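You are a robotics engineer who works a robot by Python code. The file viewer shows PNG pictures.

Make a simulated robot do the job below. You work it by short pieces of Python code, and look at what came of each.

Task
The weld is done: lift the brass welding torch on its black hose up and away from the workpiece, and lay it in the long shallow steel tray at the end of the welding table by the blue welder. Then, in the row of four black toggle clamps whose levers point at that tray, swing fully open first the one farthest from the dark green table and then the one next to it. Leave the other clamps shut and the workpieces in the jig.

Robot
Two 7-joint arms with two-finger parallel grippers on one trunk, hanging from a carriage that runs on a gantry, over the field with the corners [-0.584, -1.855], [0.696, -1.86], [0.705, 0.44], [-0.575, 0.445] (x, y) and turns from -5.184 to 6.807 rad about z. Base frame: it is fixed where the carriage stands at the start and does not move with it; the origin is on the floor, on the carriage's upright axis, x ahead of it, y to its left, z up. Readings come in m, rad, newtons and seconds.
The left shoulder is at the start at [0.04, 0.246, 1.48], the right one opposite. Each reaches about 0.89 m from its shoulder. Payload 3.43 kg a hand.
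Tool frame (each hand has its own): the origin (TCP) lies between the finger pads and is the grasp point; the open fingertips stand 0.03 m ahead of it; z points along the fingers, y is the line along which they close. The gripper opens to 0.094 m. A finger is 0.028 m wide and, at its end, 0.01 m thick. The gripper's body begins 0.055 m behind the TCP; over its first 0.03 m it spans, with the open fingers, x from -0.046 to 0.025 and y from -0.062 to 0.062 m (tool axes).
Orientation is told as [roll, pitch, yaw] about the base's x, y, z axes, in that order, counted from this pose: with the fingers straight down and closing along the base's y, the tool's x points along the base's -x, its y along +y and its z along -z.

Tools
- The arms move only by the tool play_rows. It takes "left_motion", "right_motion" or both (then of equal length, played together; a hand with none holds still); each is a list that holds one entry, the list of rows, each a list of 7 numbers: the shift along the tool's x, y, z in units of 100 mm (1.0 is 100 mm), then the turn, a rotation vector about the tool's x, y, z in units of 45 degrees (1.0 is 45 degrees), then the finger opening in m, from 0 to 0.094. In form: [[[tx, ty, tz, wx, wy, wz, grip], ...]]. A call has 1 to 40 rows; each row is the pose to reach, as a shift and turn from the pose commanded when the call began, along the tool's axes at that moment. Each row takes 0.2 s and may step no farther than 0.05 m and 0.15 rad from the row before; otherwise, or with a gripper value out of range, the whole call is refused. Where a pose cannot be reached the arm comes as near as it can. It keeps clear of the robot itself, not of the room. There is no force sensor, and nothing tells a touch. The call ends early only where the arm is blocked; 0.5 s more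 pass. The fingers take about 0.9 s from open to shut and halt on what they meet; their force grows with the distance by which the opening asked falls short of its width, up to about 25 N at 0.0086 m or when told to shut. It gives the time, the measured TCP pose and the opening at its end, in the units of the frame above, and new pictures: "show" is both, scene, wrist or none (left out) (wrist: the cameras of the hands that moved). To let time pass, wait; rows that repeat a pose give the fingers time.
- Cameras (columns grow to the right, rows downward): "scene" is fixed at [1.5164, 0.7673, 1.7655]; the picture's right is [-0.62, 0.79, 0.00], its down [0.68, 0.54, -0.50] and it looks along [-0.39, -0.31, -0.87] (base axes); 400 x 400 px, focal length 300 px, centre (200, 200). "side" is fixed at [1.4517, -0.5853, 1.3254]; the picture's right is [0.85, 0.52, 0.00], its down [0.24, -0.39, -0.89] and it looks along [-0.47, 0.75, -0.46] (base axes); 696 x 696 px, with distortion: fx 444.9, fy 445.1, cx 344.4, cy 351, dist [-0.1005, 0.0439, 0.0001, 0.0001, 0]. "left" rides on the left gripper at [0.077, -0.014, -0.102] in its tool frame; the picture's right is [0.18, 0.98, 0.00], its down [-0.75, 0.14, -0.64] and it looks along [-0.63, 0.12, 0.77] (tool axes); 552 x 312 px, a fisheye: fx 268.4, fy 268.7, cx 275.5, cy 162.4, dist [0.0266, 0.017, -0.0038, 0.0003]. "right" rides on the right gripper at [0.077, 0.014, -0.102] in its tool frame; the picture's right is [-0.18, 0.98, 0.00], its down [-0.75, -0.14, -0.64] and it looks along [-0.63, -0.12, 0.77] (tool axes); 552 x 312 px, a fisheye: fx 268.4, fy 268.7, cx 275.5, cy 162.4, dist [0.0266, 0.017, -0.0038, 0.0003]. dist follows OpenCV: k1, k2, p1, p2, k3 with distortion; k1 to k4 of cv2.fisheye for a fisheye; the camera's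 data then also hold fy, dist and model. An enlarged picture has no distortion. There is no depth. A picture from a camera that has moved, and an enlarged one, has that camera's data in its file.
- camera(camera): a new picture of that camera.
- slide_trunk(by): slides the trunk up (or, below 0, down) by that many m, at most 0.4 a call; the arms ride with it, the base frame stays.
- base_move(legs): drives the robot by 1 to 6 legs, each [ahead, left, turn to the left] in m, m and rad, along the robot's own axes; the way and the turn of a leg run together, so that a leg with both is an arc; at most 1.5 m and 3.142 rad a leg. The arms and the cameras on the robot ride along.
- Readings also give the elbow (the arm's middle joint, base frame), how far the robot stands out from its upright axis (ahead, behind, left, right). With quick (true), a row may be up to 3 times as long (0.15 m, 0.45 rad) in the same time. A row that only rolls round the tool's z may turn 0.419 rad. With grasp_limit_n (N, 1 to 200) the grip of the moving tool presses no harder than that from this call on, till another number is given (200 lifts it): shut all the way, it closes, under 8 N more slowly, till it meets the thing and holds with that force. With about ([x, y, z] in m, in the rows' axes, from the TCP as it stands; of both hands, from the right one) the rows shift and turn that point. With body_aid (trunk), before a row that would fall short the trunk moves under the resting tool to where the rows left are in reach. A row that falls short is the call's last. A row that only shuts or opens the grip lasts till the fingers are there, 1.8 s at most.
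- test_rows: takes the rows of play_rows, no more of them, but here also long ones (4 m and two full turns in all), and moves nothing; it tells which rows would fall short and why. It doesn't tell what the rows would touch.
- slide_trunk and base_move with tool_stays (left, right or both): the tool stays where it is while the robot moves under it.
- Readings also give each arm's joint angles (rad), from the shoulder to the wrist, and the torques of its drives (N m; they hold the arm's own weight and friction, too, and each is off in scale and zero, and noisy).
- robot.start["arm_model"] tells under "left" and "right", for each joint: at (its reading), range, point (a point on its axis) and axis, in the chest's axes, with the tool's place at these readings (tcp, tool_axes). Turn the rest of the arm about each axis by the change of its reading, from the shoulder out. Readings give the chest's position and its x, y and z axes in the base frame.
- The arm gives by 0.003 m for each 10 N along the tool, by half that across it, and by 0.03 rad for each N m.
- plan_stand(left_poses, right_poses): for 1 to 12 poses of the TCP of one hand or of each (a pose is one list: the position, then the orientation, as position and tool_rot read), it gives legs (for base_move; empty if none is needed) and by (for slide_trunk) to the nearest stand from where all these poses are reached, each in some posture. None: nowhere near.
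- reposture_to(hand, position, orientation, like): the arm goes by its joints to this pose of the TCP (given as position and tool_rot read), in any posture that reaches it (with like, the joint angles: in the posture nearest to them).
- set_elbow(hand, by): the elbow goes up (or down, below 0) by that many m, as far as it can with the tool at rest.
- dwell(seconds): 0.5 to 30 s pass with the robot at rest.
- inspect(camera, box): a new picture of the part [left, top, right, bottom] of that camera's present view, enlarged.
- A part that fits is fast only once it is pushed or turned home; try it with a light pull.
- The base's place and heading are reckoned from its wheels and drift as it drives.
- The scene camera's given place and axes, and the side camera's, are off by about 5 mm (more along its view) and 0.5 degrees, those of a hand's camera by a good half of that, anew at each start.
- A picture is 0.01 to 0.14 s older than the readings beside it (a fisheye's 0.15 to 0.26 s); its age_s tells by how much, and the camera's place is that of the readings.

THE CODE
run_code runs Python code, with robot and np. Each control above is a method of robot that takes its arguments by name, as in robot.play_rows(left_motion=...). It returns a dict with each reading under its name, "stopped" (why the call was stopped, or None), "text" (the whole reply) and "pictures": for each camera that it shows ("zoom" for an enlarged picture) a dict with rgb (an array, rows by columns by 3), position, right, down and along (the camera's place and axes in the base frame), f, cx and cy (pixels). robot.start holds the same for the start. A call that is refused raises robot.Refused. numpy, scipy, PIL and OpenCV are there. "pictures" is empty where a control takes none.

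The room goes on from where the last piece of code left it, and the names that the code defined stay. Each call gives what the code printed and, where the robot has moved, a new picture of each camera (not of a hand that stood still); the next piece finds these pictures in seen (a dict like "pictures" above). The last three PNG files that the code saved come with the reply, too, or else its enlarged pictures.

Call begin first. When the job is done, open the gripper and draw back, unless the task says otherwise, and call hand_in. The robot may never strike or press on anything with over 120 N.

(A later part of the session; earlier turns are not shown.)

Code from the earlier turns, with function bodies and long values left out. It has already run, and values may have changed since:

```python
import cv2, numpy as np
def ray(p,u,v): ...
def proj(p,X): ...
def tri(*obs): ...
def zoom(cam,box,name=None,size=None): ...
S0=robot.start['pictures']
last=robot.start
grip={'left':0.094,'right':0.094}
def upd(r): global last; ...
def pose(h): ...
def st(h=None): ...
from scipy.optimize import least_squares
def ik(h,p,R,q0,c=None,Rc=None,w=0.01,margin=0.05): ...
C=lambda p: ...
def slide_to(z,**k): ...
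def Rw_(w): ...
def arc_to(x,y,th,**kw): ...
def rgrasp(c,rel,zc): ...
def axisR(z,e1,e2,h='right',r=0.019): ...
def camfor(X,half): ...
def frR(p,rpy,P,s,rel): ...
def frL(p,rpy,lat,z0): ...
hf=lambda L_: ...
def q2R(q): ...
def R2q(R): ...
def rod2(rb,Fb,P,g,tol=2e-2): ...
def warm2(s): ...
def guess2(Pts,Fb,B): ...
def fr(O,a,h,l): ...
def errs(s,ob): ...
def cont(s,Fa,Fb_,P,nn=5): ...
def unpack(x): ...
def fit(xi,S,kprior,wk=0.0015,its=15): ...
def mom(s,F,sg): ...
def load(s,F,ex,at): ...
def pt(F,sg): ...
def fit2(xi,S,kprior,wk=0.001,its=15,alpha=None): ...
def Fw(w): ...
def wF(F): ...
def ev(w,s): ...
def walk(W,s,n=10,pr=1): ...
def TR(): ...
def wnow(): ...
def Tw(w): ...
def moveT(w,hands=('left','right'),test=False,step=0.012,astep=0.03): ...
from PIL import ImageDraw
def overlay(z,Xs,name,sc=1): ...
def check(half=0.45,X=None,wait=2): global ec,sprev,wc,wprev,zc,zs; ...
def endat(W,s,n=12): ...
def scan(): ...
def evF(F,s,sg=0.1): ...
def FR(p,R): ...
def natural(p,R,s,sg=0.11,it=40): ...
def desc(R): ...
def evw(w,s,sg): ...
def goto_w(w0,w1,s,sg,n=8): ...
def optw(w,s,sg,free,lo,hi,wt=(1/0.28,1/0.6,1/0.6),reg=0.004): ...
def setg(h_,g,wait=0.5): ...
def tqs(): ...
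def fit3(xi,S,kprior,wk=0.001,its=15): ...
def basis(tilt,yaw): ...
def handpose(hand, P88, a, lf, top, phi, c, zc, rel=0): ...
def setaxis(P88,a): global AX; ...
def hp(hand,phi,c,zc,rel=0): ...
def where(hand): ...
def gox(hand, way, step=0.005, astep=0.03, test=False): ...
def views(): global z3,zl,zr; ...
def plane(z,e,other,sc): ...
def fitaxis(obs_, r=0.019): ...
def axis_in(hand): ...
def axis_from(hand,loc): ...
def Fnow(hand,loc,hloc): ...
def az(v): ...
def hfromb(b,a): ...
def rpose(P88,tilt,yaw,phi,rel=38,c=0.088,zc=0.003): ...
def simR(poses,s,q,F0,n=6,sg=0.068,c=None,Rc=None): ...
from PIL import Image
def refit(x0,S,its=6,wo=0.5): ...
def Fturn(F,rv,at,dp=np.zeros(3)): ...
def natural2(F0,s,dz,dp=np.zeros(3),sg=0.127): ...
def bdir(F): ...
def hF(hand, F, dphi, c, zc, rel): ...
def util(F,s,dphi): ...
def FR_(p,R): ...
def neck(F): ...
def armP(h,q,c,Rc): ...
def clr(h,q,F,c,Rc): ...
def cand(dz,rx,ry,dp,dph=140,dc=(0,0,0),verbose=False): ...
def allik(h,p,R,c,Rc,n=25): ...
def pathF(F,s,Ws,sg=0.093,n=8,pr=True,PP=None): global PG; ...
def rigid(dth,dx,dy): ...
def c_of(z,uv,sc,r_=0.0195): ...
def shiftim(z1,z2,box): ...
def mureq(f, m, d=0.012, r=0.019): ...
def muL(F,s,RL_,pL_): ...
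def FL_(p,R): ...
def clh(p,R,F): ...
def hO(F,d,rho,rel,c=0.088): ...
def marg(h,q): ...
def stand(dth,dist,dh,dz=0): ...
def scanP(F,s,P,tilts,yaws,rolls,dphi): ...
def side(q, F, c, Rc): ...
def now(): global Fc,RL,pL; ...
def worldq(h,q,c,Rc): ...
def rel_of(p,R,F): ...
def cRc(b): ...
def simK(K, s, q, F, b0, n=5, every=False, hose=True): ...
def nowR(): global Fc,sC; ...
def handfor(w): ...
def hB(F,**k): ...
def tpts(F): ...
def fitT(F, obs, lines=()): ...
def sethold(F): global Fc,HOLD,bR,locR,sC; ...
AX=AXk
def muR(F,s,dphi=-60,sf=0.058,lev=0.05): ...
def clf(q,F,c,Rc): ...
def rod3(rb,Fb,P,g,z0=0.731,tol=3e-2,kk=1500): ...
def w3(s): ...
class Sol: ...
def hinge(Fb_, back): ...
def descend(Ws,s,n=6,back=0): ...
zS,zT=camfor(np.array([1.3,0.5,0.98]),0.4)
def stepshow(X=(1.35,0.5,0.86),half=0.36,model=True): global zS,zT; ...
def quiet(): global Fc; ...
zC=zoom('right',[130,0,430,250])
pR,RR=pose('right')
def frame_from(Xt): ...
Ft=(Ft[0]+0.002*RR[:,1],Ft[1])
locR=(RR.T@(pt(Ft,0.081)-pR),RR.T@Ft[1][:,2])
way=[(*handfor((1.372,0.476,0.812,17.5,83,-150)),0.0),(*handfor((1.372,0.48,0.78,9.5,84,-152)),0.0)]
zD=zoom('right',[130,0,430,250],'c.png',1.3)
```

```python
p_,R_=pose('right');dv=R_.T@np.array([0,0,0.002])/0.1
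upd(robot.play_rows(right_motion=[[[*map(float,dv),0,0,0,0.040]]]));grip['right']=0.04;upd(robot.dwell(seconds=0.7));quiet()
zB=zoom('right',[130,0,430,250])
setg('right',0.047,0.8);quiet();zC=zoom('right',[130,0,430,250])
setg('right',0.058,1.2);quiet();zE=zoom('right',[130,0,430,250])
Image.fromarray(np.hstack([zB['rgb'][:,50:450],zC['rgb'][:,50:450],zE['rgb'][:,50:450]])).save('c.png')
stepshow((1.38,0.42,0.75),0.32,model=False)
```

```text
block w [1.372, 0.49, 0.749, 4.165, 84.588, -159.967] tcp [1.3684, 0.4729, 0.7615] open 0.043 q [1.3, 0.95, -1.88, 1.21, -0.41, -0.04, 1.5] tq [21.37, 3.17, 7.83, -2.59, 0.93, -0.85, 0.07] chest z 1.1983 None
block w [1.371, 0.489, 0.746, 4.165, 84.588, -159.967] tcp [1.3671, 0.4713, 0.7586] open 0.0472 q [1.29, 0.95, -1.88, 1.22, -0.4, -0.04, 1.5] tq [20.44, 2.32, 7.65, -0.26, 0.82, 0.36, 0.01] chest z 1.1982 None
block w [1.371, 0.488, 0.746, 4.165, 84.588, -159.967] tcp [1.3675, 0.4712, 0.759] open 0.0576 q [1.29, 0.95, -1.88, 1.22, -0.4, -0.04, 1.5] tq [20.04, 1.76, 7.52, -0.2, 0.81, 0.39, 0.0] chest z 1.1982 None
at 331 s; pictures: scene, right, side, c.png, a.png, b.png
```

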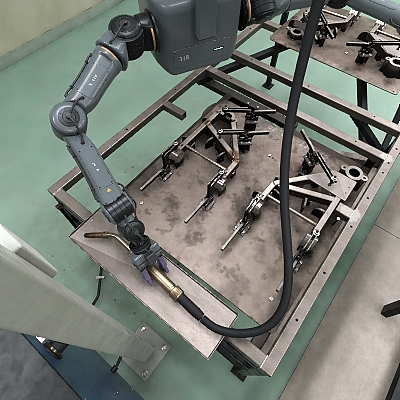

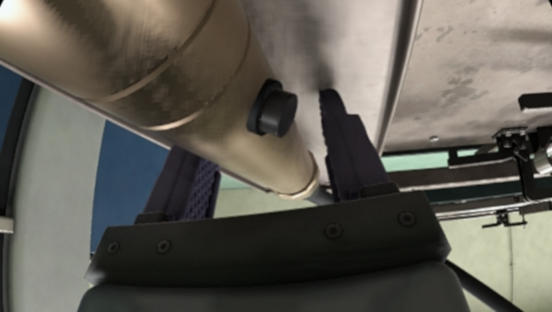

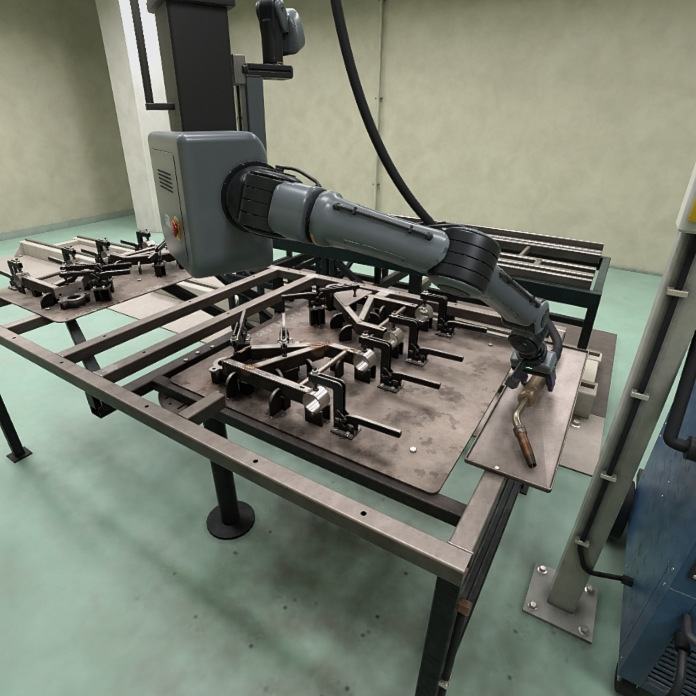

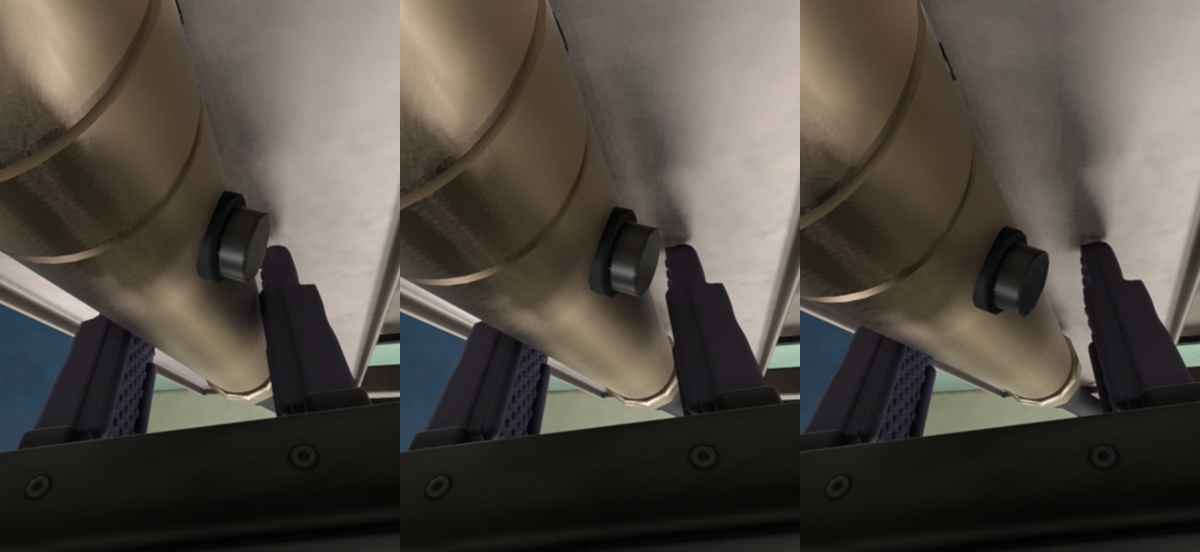

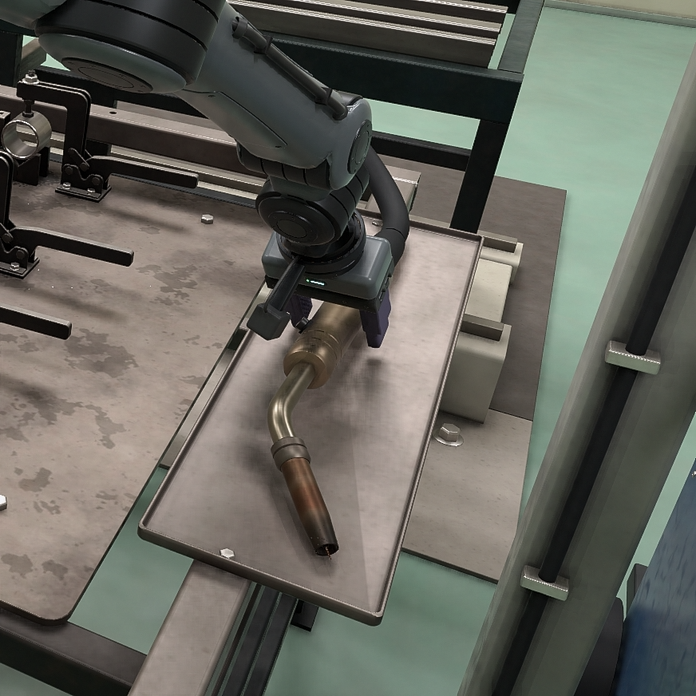

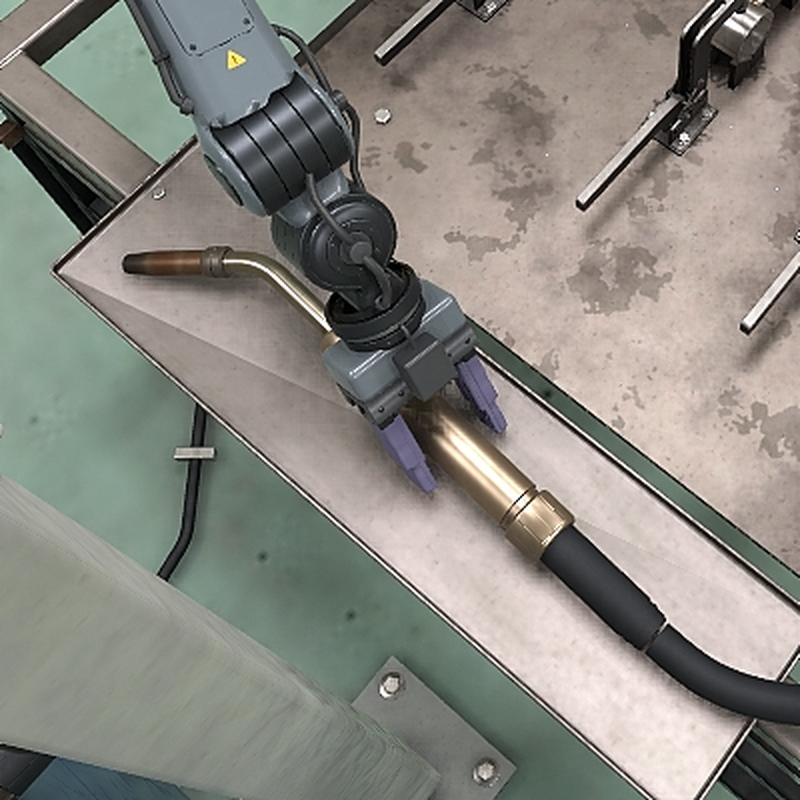

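```python
p_,R_=pose('right');dv=R_.T@np.array([0,0,0.003])/0.1
upd(robot.play_rows(right_motion=[[[*map(float,dv*0.5),0,0,0,0.062],[*map(float,dv),0,0,0,0.066]]]));grip['right']=0.066;upd(robot.dwell(seconds=1.0));quiet()
zB=zoom('right',[130,0,430,250])
setg('right',0.076,1.2);quiet();zC=zoom('right',[130,0,430,250])
Image.fromarray(np.hstack([zE['rgb'][:,50:450],zB['rgb'][:,50:450],zC['rgb'][:,50:450]])).save('c.png')
stepshow((1.38,0.42,0.75),0.32,model=False)
```

```text
block w [1.372, 0.49, 0.75, 4.106, 84.609, -160.012] tcp [1.3687, 0.4728, 0.7627] open 0.066 q [1.3, 0.96, -1.88, 1.22, -0.41, -0.05, 1.5] tq [20.6, 2.31, 7.87, -0.77, 0.89, 0.14, 0.0] chest z 1.1982 None
block w [1.372, 0.49, 0.75, 4.106, 84.609, -160.012] tcp [1.3687, 0.4727, 0.7627] open 0.0757 q [1.3, 0.96, -1.88, 1.22, -0.41, -0.05, 1.5] tq [20.69, 2.27, 7.85, -0.75, 0.88, 0.14, 0.01] chest z 1.1982 None
at 335 s; pictures: scene, right, side, c.png, a.png, b.png
```

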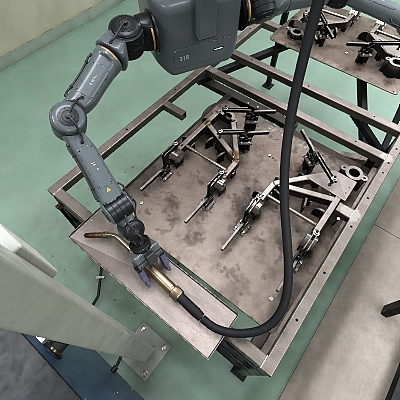

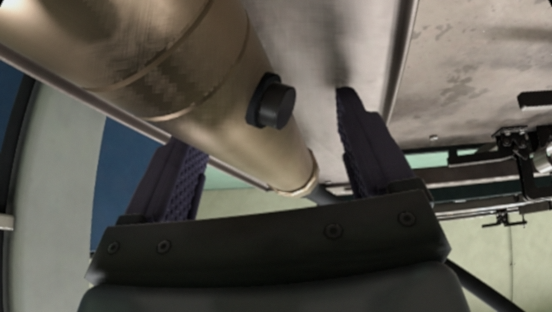

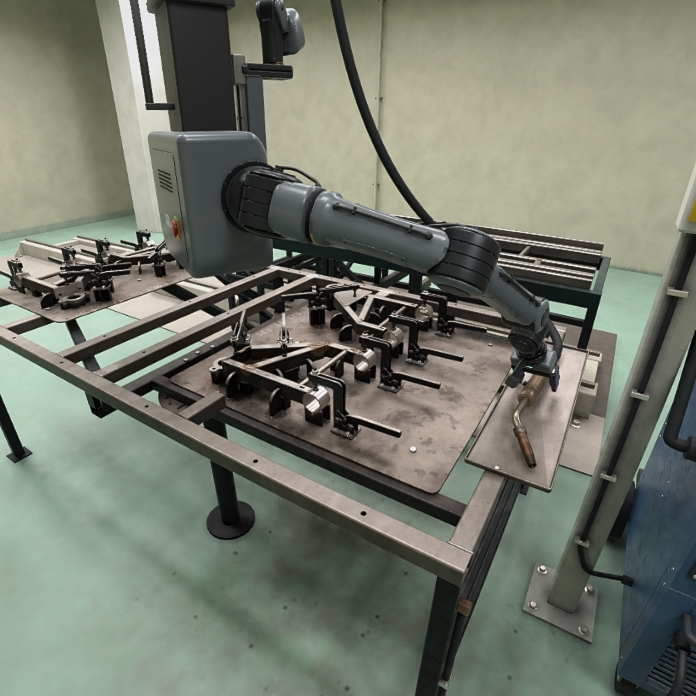

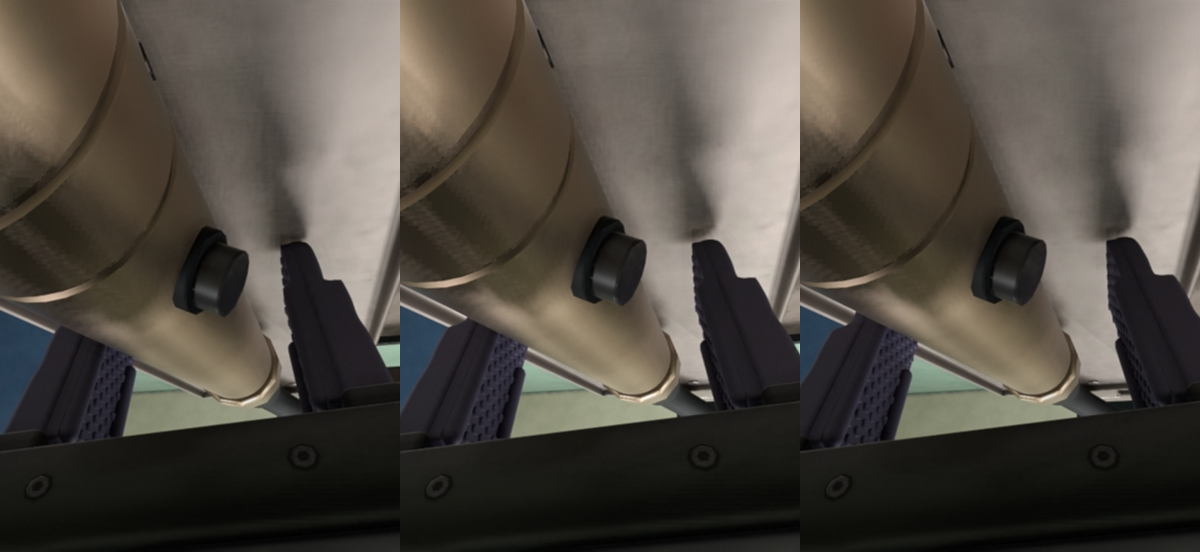

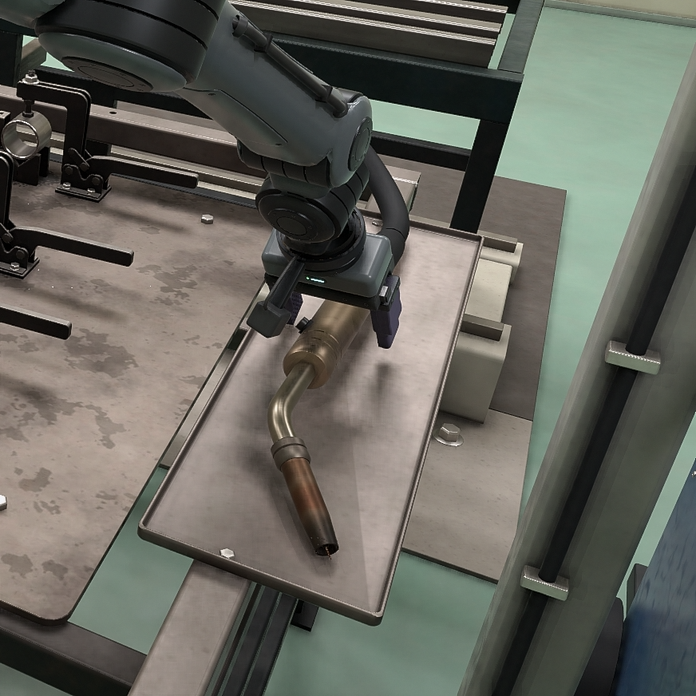

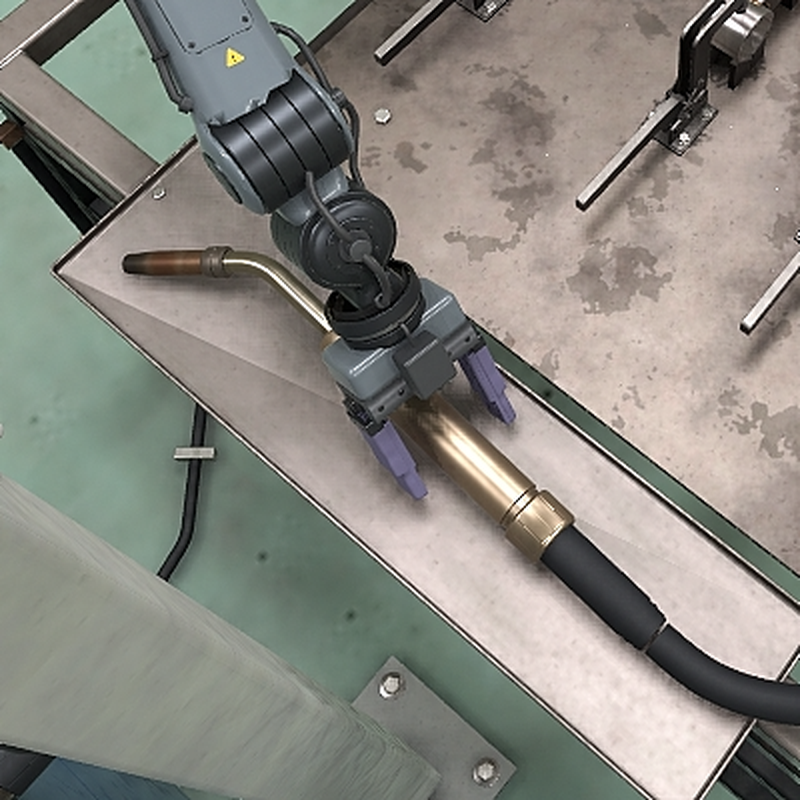

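```python
pR,RR=pose('right')
gox('right',[(pR+np.array([0,0,0.05]),RR,0.076),(pR+np.array([-0.01,-0.04,0.17]),RR,0.076)],step=0.01)
z1,z2=camfor(np.array([1.38,0.44,0.75]),0.36)
upd(robot.dwell(seconds=8));st()
stepshow((1.38,0.44,0.75),0.36,model=False)
print(shiftim(z1,zS,(250,250,450,600)),shiftim(z2,zT,(50,100,350,350)))
Xt0=None
Image.fromarray(np.abs(z1['rgb'].astype(int)-zS['rgb'].astype(int)).clip(0,80).astype(np.uint8)*3).save('c.png')
```

```text
left pos [0.1064 0.962  1.1179] rpy [ 1.393 -0.892  0.373] open 0.0714 
  q [2.436, 1.602, -2.576, 1.084, 0.012, -0.195, 0.967] tq [9.11, -18.19, 9.57, -0.61, 2.15, -0.1, -0.05] elb [0.1962, 0.4204, 1.1861]
right pos [1.3582 0.4325 0.9324] rpy [-0.125 -0.602  1.501] open 0.0757 
  q [1.616, 1.237, -1.775, 1.62, -0.806, -0.108, 1.559] tq [17.27, -0.79, 9.95, -0.18, 0.87, 0.08, 0.0] elb [1.2646, 0.0064, 1.1964]
  t 347.0 base [0.6867, 0.0968, 1.097] chest [0.6878, 0.0978, 1.1969] stopped None
(array([-0.,  0.]), 0.8249571323394775) (array([-0., -0.]), 1.0425866842269897)
at 347 s; pictures: scene, right, side, a.png, b.png, c.png
```

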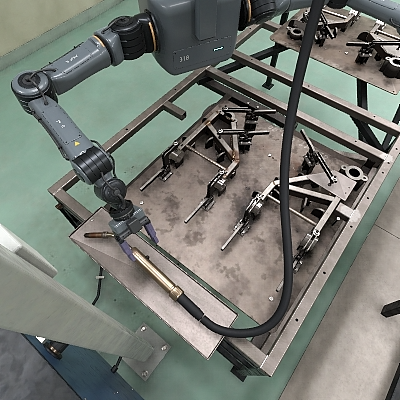

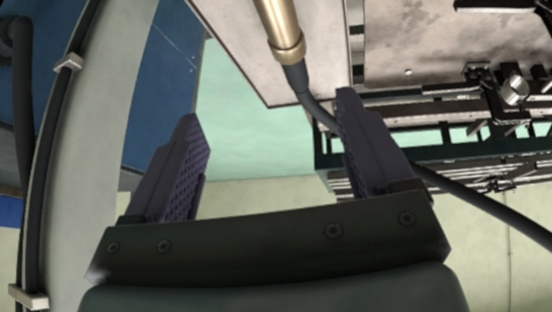

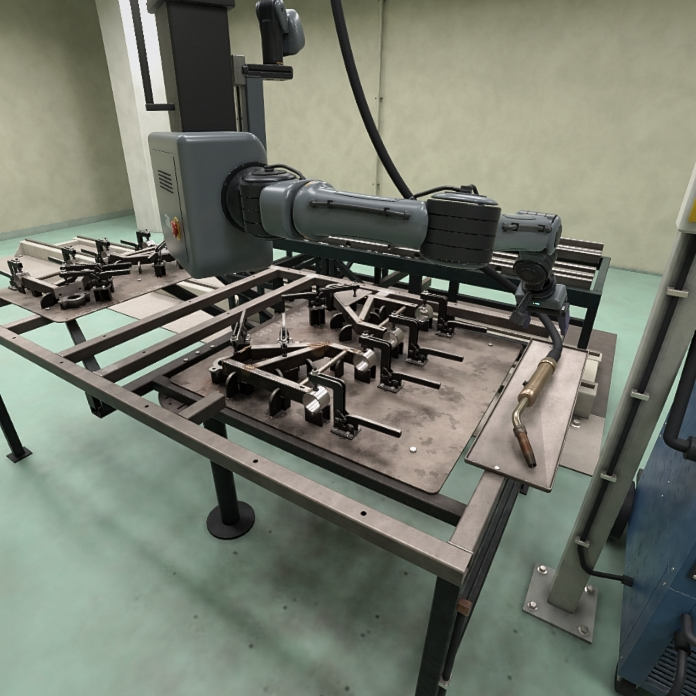

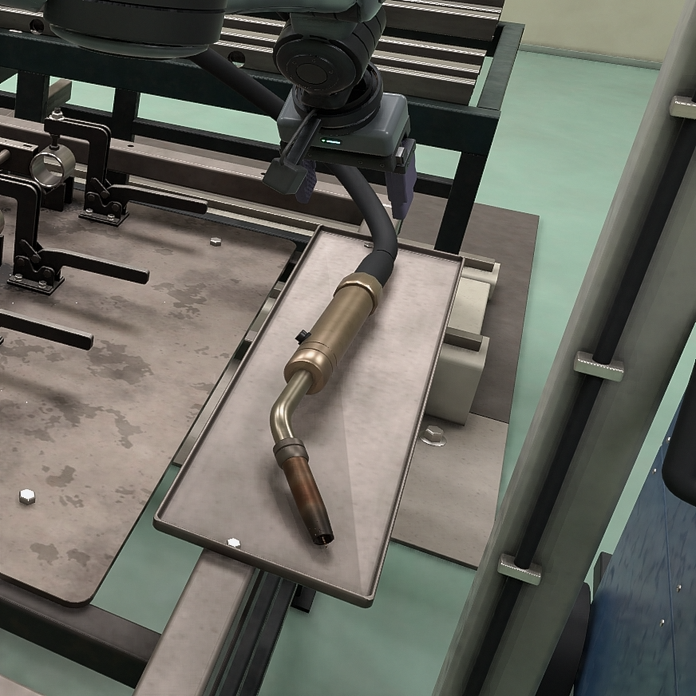

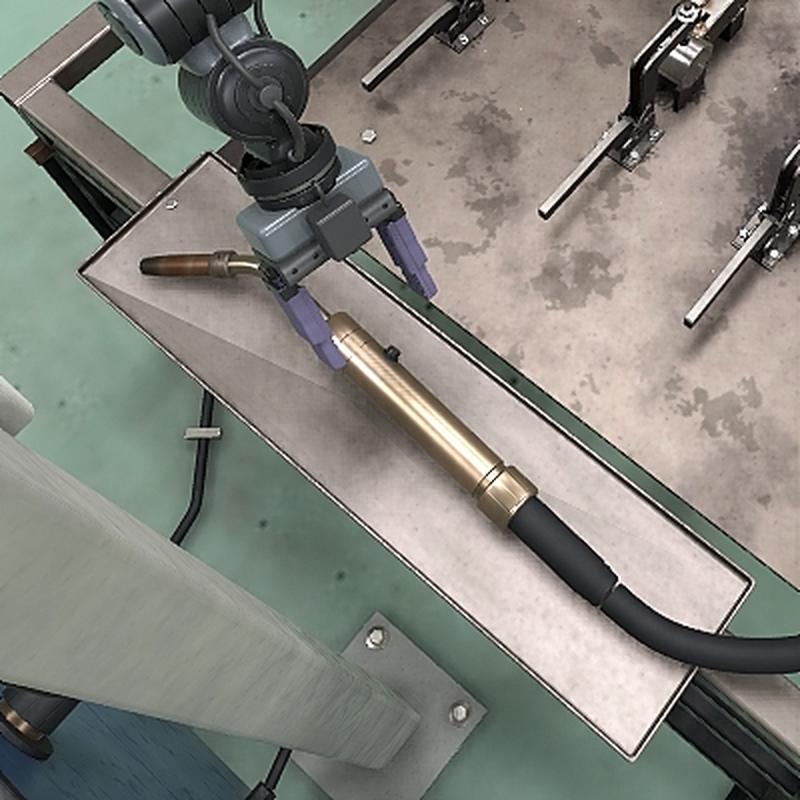

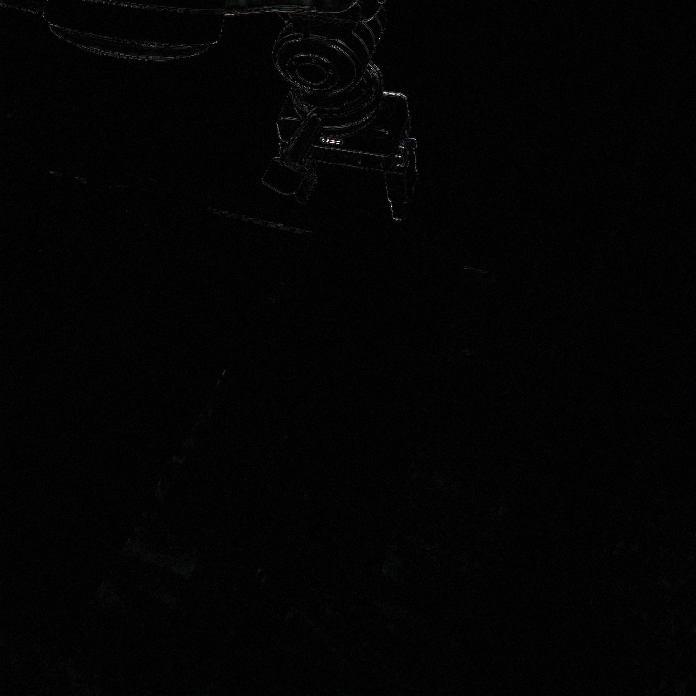

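```python
zk1=zoom('side',[295,345,415,465],'a.png',1.4)
zk2=zoom('side',[345,305,450,410],'b.png',1.4)
uv=proj(S0['scene'],np.array([1.02,0.163,0.71]));print(uv)
zk3=C(zoom('scene',[int(uv[0]-33),int(uv[1]-33),int(uv[0]+33),int(uv[1]+33)],'c.png',2))
```

```text
[161.2448 169.2985]
at 347 s; pictures: a.png, b.png, c.png
```

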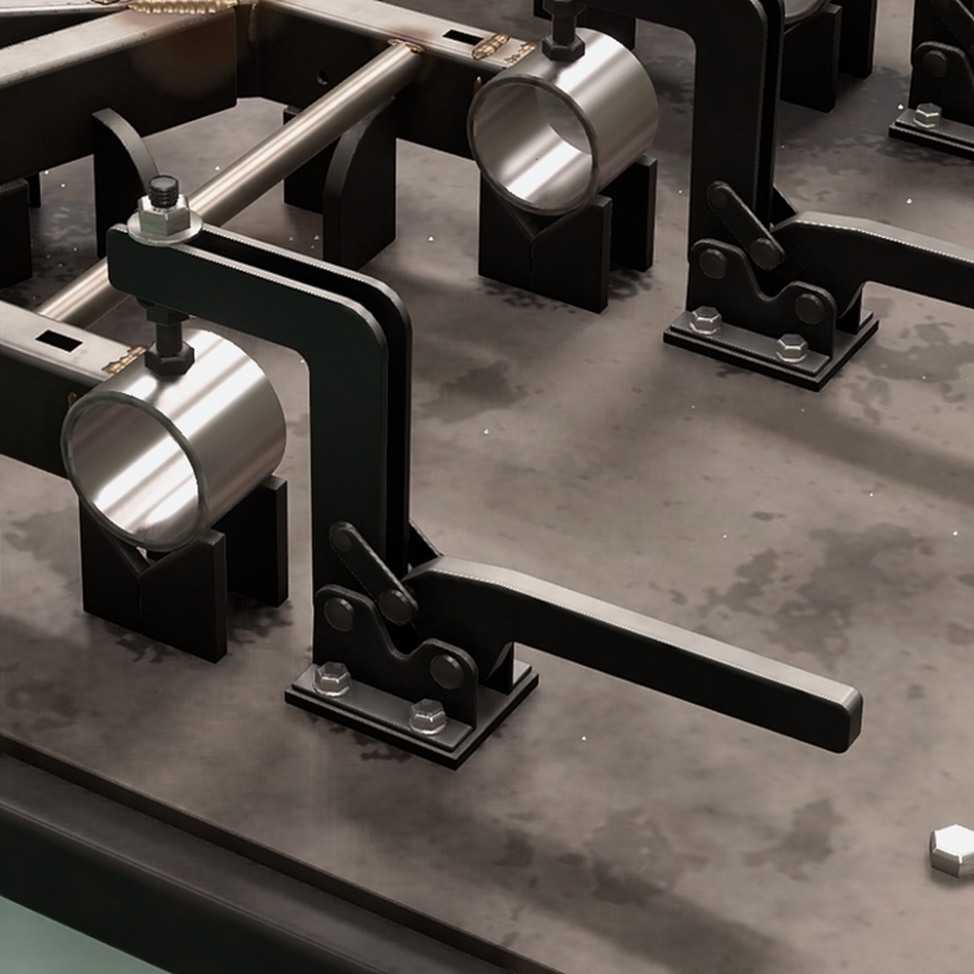

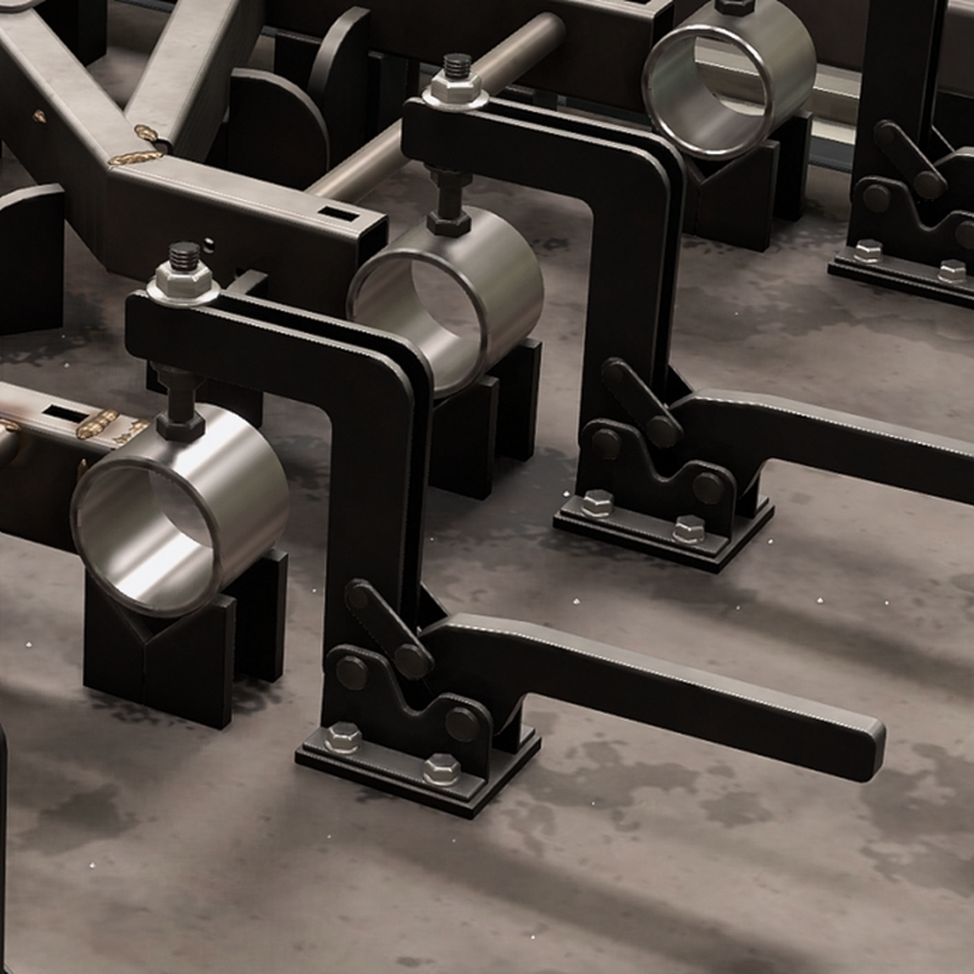

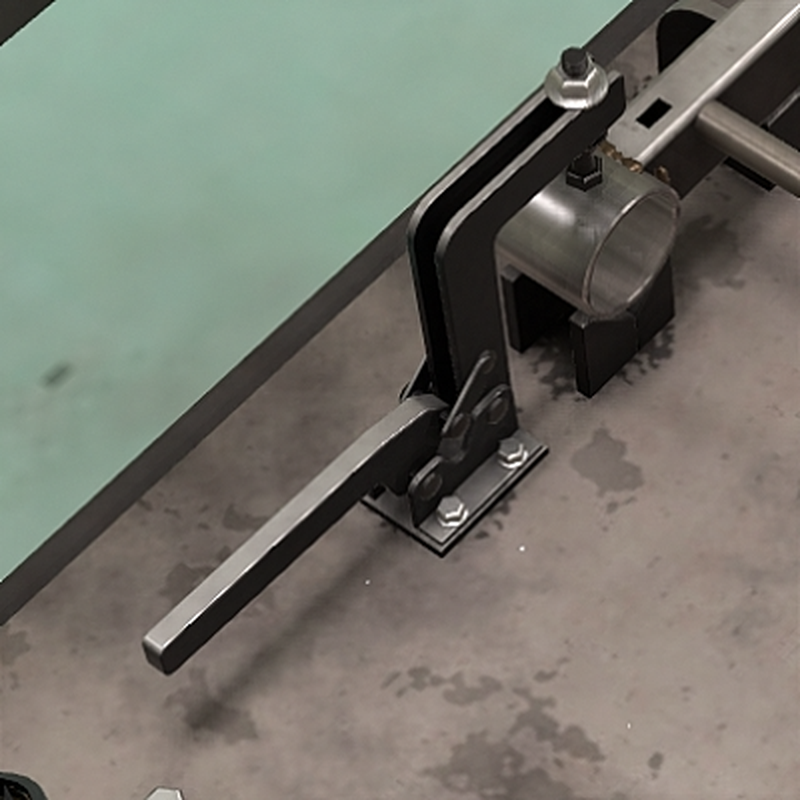

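```python
def ony(z,uv,sc,y):
    o,d=ray(z,uv[0]/sc,uv[1]/sc);return o+d*(y-o[1])/d[1]
print('nut top',tri((zk1,163/1.4,184/1.4),(zk3,573/2,60/2)));print('lever tip top',tri((zk1,856/1.4,698/1.4),(zk3,153/2,645/2)))
yc=0.163
pins={'A':((340,613),(497,405)),'B':((342,538),(487,362)),'C':((396,605),(457,425)),'D':((446,672),(430,485))}
PN={}
for k,(a_,b_) in pins.items():
    X1=ony(zk1,a_,1.4,yc-0.016);X2=ony(zk3,b_,2,yc+0.016);PN[k]=X1[[0,2]];print(k,X1.round(4),X2.round(4))
LEV=np.array([ony(zk1,uv,1.4,yc-0.006)[[0,2]] for uv in[(405,590),(430,573),(497,586),(850,712),(845,752),(513,640),(500,665),(470,690),(420,650)]])
ARM=np.array([ony(zk1,uv,1.4,yc-0.011)[[0,2]] for uv in[(314,640),(311,375),(296,350),(110,287),(110,228),(355,305),(385,345),(386,560),(375,640)]])
NUT=ony(zk1,(163,180),1.4,yc)[[0,2]];SP=ony(zk1,(170,368),1.4,yc)[[0,2]]
print(LEV.round(4),ARM.round(4),NUT,SP,'plate',ony(zk1,(457,768),1.4,yc-0.028))
A_,B_,C_,D_=[PN[k] for k in'ABCD'];print('AB %.4f BC %.4f CD %.4f AD %.4f'%tuple(np.linalg.norm(v) for v in(A_-B_,B_-C_,C_-D_,A_-D_)))
def r2(t): return np.array([[np.cos(t),-np.sin(t)],[np.sin(t),np.cos(t)]])
from scipy.optimize import brentq
def armang(th,prev):
    Cn=D_+r2(th)@(C_-D_);f=lambda al:np.linalg.norm(A_+r2(al)@(B_-A_)-Cn)-np.linalg.norm(B_-C_)
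    return least_squares(lambda x:[f(x[0]),1e-5*(x[0]-prev)],[prev]).x[0]
im=Image.new('RGB',(1200,800),'white');dr=ImageDraw.Draw(im);al=0
tp=lambda P,i:[(float((x-0.86)*1250+(i%3)*400),float(390+(i//3)*400-(z-0.62)*1250)) for x,z in P]
i=0
for deg in range(0,101,5):
    th=np.radians(deg);al=armang(th,al)
    print(deg,round(np.degrees(al),1),end='; ')
    if deg in(0,20,35,50,65,80):
        dr.polygon(tp([D_+r2(th)@(p-D_) for p in LEV],i),outline='blue');dr.polygon(tp([A_+r2(al)@(p-A_) for p in ARM],i),outline='red')
        dr.line(tp([A_+r2(al)@(p-A_) for p in(NUT,SP)],i),fill='red',width=4);dr.line(tp([A_,A_+r2(al)@(B_-A_),D_+r2(th)@(C_-D_),D_],i),fill='black');dr.text(tp([(1.1,0.88)],i)[0],str(deg),fill='black');i+=1
im.save('a.png')
```

```text
nut top (array([0.9025, 0.1707, 0.7924]), [0.0007, 0.0007])
lever tip top (array([1.1366, 0.169 , 0.698 ]), [0.0002, 0.0002])
A [0.9788 0.147  0.6797] [0.9694 0.179  0.6661]
B [0.9798 0.147  0.7073] [0.9713 0.179  0.6948]
C [0.9985 0.147  0.6902] [0.9906 0.179  0.6766]
D [1.0159 0.147  0.6727] [1.0083 0.179  0.6582]
[[0.9955 0.6883]
 [1.0042 0.6978]
 [1.027  0.7018]
 [1.1403 0.7024]
 [1.1397 0.6882]
 [1.0327 0.6846]
 [1.0285 0.6738]
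 [1.0183 0.6605]
 [1.0008 0.6683]] [[0.9661 0.6615]
 [0.9663 0.757 ]
 [0.9612 0.7639]
 [0.8946 0.7641]
 [0.8955 0.7849]
 [0.9817 0.7859]
 [0.9918 0.7758]
 [0.992  0.7009]
 [0.988  0.6701]] [0.9076 0.7996] [0.9077 0.7337] plate [1.027  0.135  0.6499]
AB 0.0276 BC 0.0253 CD 0.0247 AD 0.0377
0 0.0; 5 -0.2; 10 -1.6; 15 -4.5; 20 -9.2; 25 -15.7; 30 -23.9; 35 -33.2; 40 -42.6; 45 -51.3; 50 -58.8; 55 -65.1; 60 -70.3; 65 -74.6; 70 -78.3; 75 -81.4; 80 -84.1; 85 -86.6; 90 -88.8; 95 -90.8; 100 -92.7;
at 347 s; pictures: a.png
```

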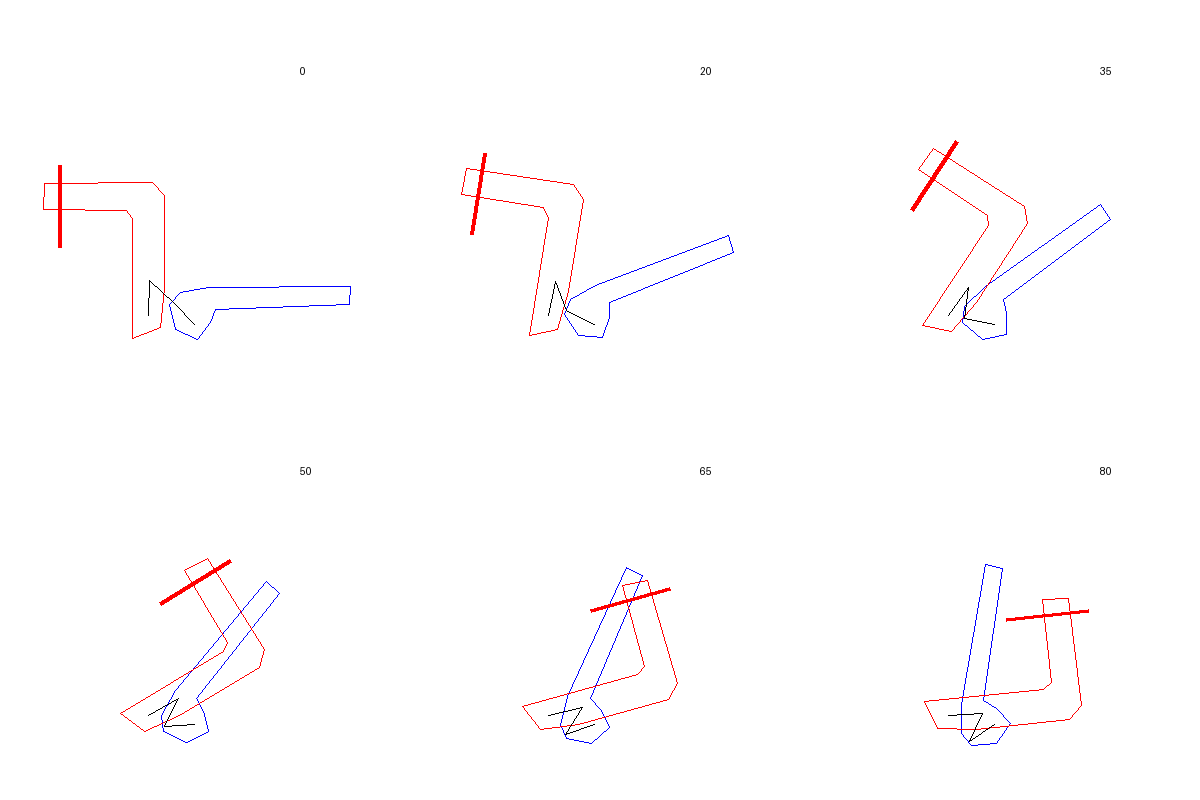

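```python
yc=0.170
PN={}
for k,(a_,b_) in pins.items():
    X1=ony(zk1,a_,1.4,yc-0.016);X2=ony(zk3,b_,2,yc+0.016);PN[k]=((X1+X2)/2)[[0,2]];print(k,X1.round(4),X2.round(4))
LEV=np.array([ony(zk1,uv,1.4,yc-0.006)[[0,2]] for uv in[(405,590),(430,573),(497,586),(850,712),(845,752),(513,640),(500,665),(470,690),(420,650)]])
ARM=np.array([ony(zk1,uv,1.4,yc-0.011)[[0,2]] for uv in[(314,640),(311,375),(296,350),(110,287),(110,228),(355,305),(385,345),(386,560),(375,640)]])
NUT=ony(zk1,(163,180),1.4,yc)[[0,2]];SP=ony(zk1,(170,368),1.4,yc)[[0,2]];WSH=[ony(zk1,uv,1.4,yc)[[0,2]] for uv in[(128,222),(203,232)]]
A_,B_,C_,D_=[PN[k] for k in'ABCD'];print(LEV[3:5],D_)
al=0
for deg in range(0,66,5):
    th=np.radians(deg);al=armang(th,al)
    if deg<35: continue
    inl=lambda p:r2(-th)@(A_+r2(al)@(p-A_)-D_)+D_-np.array([LEV[3][0],LEV[3][1]])   # in the lever's own frame, from its top end corner
    p0,p1=inl(ARM[4]),inl(ARM[5]);x_=lambda z:p0[0]+(p1[0]-p0[0])*(z-p0[1])/(p1[1]-p0[1])
    print(deg,'arm %.0f'%np.degrees(al),'screw top',inl(NUT).round(3),'washer',inl(WSH[1]).round(3),'arm edge at +7mm %.3f, at -21mm %.3f'%(x_(0.007),x_(-0.021)))
def Hk(G,pitch,flip=False,ztool=0.022):
    a=np.radians(pitch);z=np.array([-np.cos(a),0,-np.sin(a)]);x=np.array([-np.sin(a),0,np.cos(a)])*(-1 if flip else 1)
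    return np.array(G)-ztool*z,np.stack([x,np.cross(z,x),z],1)
G0=np.array([LEV[3][0]-0.005,(LEV[3][1]+LEV[4][1])/2]);print(G0)
def Gat(deg,y,G0=G0,D=D_): g=D+r2(np.radians(deg))@(G0-D);return np.array([g[0],y,g[1]])
for b in[(0.69,-0.1,90,1.25),(0.69,-0.1,60,1.25),(0.69,-0.2,90,1.2),(0.69,0.0,90,1.3),(0.69,-0.05,110,1.25)]:
  c,Rc=cRc(b)
  for flip in(False,True):
    for q in allik('right',*Hk(Gat(0,0.17),50,flip),c,Rc,8)[:3]:
        q2,e1,e2=ik('right',*Hk(Gat(55,0.17),50,flip),q,c,Rc);print(b,flip,q.round(1),q2.round(1),'%.3f'%(e1*5+e2),'m %.2f'%min(marg('right',q),marg('right',q2)),armP('right',q,c,Rc)[3].round(2))
```

```text
A [0.9743 0.154  0.6735] [0.9759 0.186  0.6791]
B [0.9753 0.154  0.7014] [0.9778 0.186  0.7075]
C [0.9942 0.154  0.6842] [0.9968 0.186  0.6895]
D [1.0117 0.154  0.6664] [1.0143 0.186  0.6713]
[[1.1374 0.6966]
 [1.1368 0.6822]] [1.013  0.6689]
35 arm -33 screw top [-0.069  0.112] washer [-0.077  0.094] arm edge at +7mm -0.041, at -21mm -0.029
40 arm -42 screw top [-0.042  0.091] washer [-0.053  0.075] arm edge at +7mm -0.044, at -21mm -0.039
45 arm -50 screw top [-0.021  0.066] washer [-0.036  0.053] arm edge at +7mm -0.041, at -21mm -0.043
50 arm -58 screw top [-0.008  0.039] washer [-0.026  0.03 ] arm edge at +7mm -0.033, at -21mm -0.042
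55 arm -64 screw top [-0.001  0.014] washer [-0.02   0.008] arm edge at +7mm -0.022, at -21mm -0.037
60 arm -69 screw top [ 0.001 -0.01 ] washer [-0.019 -0.012] arm edge at +7mm -0.005, at -21mm -0.027
65 arm -74 screw top [-0.001 -0.031] washer [-0.021 -0.03 ] arm edge at +7mm 0.019, at -21mm -0.012
[1.1324 0.6894]
(0.69, -0.1, 90, 1.25) False [ 1.1  1.3 -2.2  1.4 -0.3  0.7 -2.9] [ 1.3  1.5 -2.1  1.8 -0.6  0.5 -2.9] 0.000 m 0.08 [1.26 0.03 1.18]
(0.69, -0.1, 90, 1.25) False [-0.1  1.  -0.1  1.2 -1.4  0.2  2.7] [-0.4  1.   0.2  1.7 -1.4  0.2  3. ] 0.115 m 0.05 [ 1.22 -0.06  1.06]
(0.69, -0.1, 90, 1.25) True [ 0.1  1.3 -0.8  1.3 -0.9  0.5 -0.2] [ 0.   1.5 -0.8  1.8 -0.7  0.5  0.2] 0.000 m 0.54 [ 1.25 -0.03  1.13]
(0.69, -0.1, 90, 1.25) True [ 0.5  1.3 -1.4  1.4 -0.7  0.6  0. ] [ 0.6  1.5 -1.4  1.8 -0.6  0.5  0.2] 0.000 m 0.68 [ 1.26 -0.    1.16]
(0.69, -0.1, 90, 1.25) True [-0.1  1.1 -0.5  1.3 -1.1  0.4 -0.3] [-0.5  1.2  0.   1.8 -1.1  0.3  0. ] 0.000 m 0.32 [ 1.24 -0.04  1.1 ]
(0.69, -0.1, 60, 1.25) False [ 1.   0.4 -1.5  0.5 -1.4  0.5  2.6] [ 0.9  0.7 -1.2  1.2 -1.4  0.3  3. ] 0.083 m 0.05 [ 1.15 -0.01  1.08]
(0.69, -0.1, 60, 1.25) False [ 1.1  0.5 -1.9  0.8 -1.   0.8  2.9] [ 0.9  0.7 -1.2  1.2 -1.4  0.3  3. ] 0.083 m 0.05 [ 1.19 -0.03  1.1 ]
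(0.69, -0.1, 60, 1.25) True [ 1.1  0.5 -1.9  0.8 -1.   0.8 -0.2] [ 1.2  0.8 -1.8  1.4 -1.   0.5  0.1] 0.000 m 0.44 [ 1.19 -0.03  1.11]
(0.69, -0.1, 60, 1.25) True [ 1.3  0.5 -2.5  1.  -0.3  0.9  0.4] [ 1.6  0.6 -2.5  1.5 -0.4  0.7  0.5] 0.000 m 0.08 [ 1.2  -0.02  1.15]
(0.69, -0.1, 60, 1.25) True [ 0.7  0.1  1.1  0.5 -1.4 -1.9 -1.3] [ 0.8  0.1  1.   0.1 -1.4 -2.  -1.1] 0.470 m 0.05 [ 1.07 -0.02  0.99]
(0.69, -0.2, 90, 1.2) False [ 0.4  1.1 -0.8  1.1 -1.3  0.4  2.9] [ 0.2  1.1 -0.4  1.4 -1.4  0.4  3. ] 0.254 m 0.05 [ 1.23 -0.07  1.06]
(0.69, -0.2, 90, 1.2) False [ 1.2  1.2 -2.1  1.3 -0.6  0.8 -2.9] [ 1.4  1.4 -2.   1.7 -0.8  0.6 -2.8] 0.000 m 0.08 [ 1.25 -0.03  1.14]
(0.69, -0.2, 90, 1.2) True [ 0.5  1.1 -0.9  1.1 -1.2  0.5 -0.2] [ 0.4  1.3 -0.7  1.6 -1.1  0.4  0.2] 0.000 m 0.22 [ 1.23 -0.07  1.06]
(0.69, -0.2, 90, 1.2) True [ 0.7  1.2 -1.3  1.2 -1.   0.6 -0.1] [ 0.8  1.4 -1.2  1.7 -1.   0.5  0.3] 0.000 m 0.48 [ 1.24 -0.06  1.1 ]
(0.69, 0.0, 90, 1.3) False [ 2.9  1.9  2.5  1.3 -0.8  0.5  2.9] [ 2.8  1.8  2.5  1.7 -0.8  0.6  3. ] 0.286 m 0.05 [1.25 0.03 1.17]
(0.69, 0.0, 90, 1.3) False [-0.2  1.3 -0.8  1.4 -0.7  0.6  2.9] [-0.9  1.1  0.2  1.8 -1.1  0.2  3. ] 0.001 m 0.05 [1.25 0.03 1.17]
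(0.69, 0.0, 90, 1.3) False [ 0.8  1.3 -2.2  1.4 -0.   0.7 -2.9] [ 1.3  1.5 -2.5  1.9 -0.3  0.4 -3. ] 0.070 m 0.05 [1.26 0.11 1.21]
(0.69, 0.0, 90, 1.3) True [-0.2  1.3 -0.8  1.4 -0.7  0.6 -0.2] [-0.3  1.6 -0.8  1.9 -0.3  0.4  0.1] 0.000 m 0.65 [1.25 0.03 1.17]
(0.69, 0.0, 90, 1.3) True [ 1.   1.3 -2.5  1.4  0.1  0.7  0.3] [ 1.2  1.6 -2.3  1.9 -0.3  0.4  0.1] 0.000 m 0.08 [1.25 0.13 1.21]
(0.69, -0.05, 110, 1.25) False [-0.   1.5 -1.7  1.5  0.5  0.7 -2.7] [-0.   1.8 -1.6  2.   0.3  0.5 -2.8] 0.000 m 0.22 [1.23 0.18 1.21]
(0.69, -0.05, 110, 1.25) False [-1.1  1.5 -0.6  1.5  0.3  0.7 -2.8] [-1.   1.9 -0.9  1.9  0.7  0.4 -2.6] 0.000 m 0.08 [1.23 0.17 1.21]
(0.69, -0.05, 110, 1.25) False [-0.7  1.5 -1.   1.5  0.4  0.7 -2.7] [-0.7  1.8 -1.1  2.   0.6  0.5 -2.7] 0.000 m 0.28 [1.23 0.17 1.21]
(0.69, -0.05, 110, 1.25) True [2.9 1.6 1.7 1.5 0.4 0.7 0.4] [2.9 1.3 1.7 2.  0.4 0.5 0.4] 0.000 m 0.08 [1.23 0.18 1.21]
(0.69, -0.05, 110, 1.25) True [-1.1  1.5 -0.6  1.5  0.3  0.7  0.4] [-1.   1.9 -0.9  1.9  0.7  0.4  0.5] 0.000 m 0.10 [1.23 0.17 1.21]
(0.69, -0.05, 110, 1.25) True [-0.   1.5 -1.7  1.5  0.5  0.7  0.5] [-0.   1.8 -1.6  2.   0.3  0.5  0.4] 0.000 m 0.54 [1.23 0.18 1.21]
at 347 s; pictures: none, as the robot has not moved
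```

```python
slide_to(1.25)
arc_to(0.688,-0.10,np.radians(80));st()
G=Gat(0,0.170);p1,R1=Hk(G,63,True,0.022+0.075)
pR,RR=pose('right')
way=[(np.array([1.22,0.24,0.93]),R1,0.04),(p1,R1,0.04)]
gox('right',way,step=0.02,astep=0.08,test=True)
gox('right',way,step=0.02,astep=0.08);st()
zr=zoom('right',[150,20,400,270],'a.png',1.6)
zk=zoom('side',[340,310,480,450],'b.png',1.4)
pR,RR=pose('right');tips=np.array([pR+RR@np.array([x,y,0.03]) for x in(0.014,-0.014) for y in(0.03,0.02,-0.02,-0.03)])
E1=np.array([[LEV[3][0],yc+s*0.006,z_] for s in(1,-1) for z_ in(LEV[3][1],LEV[4][1])])
overlay(zr,[E1,tips],'a.png',1.6);overlay(zk,[E1,tips],'b.png',1.4)
```

```text
left pos [-0.1213  0.5541  1.1701] rpy [ 1.393 -0.89   0.673] open 0.0714 
  q [2.449, 1.606, -2.571, 1.086, 0.0, -0.197, 0.955] tq [8.87, -18.49, 8.76, -0.64, 2.11, -0.16, -0.02] elb [0.1246, 0.0623, 1.2325]
right pos [1.2309 0.4188 0.9856] rpy [-0.126 -0.603  1.802] open 0.0757 
  q [1.66, 1.234, -1.819, 1.621, -0.803, -0.099, 1.569] tq [17.32, -1.08, 9.92, -0.45, 0.87, 0.1, 0.02] elb [1.2681, -0.0125, 1.2516]
  t 350.3 base [0.6906, -0.0986, 1.402] chest [0.6897, -0.0984, 1.2468] stopped None
27 every row is in reach
left pos [-0.1212  0.5536  1.1699] rpy [ 1.393 -0.893  0.676] open 0.0714 
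  q [2.44, 1.604, -2.566, 1.086, 0.003, -0.197, 0.958] tq [9.14, -18.37, 9.04, -0.11, 2.1, -0.08, -0.08] elb [0.123, 0.0601, 1.236]
right pos [1.1776 0.1679 0.7761] rpy [-0.001 -0.471 -3.139] open 0.0399 
  q [1.395, 1.314, -2.122, 1.609, -0.796, 0.4, 0.12] tq [12.64, 2.12, 6.75, 0.94, 0.02, 0.87, -0.01] elb [1.2754, -0.0509, 1.211]
  t 356.2 base [0.6906, -0.0989, 1.402] chest [0.69, -0.0989, 1.2472] stopped None
at 356 s; pictures: scene, right, left, side, a.png, b.png
```

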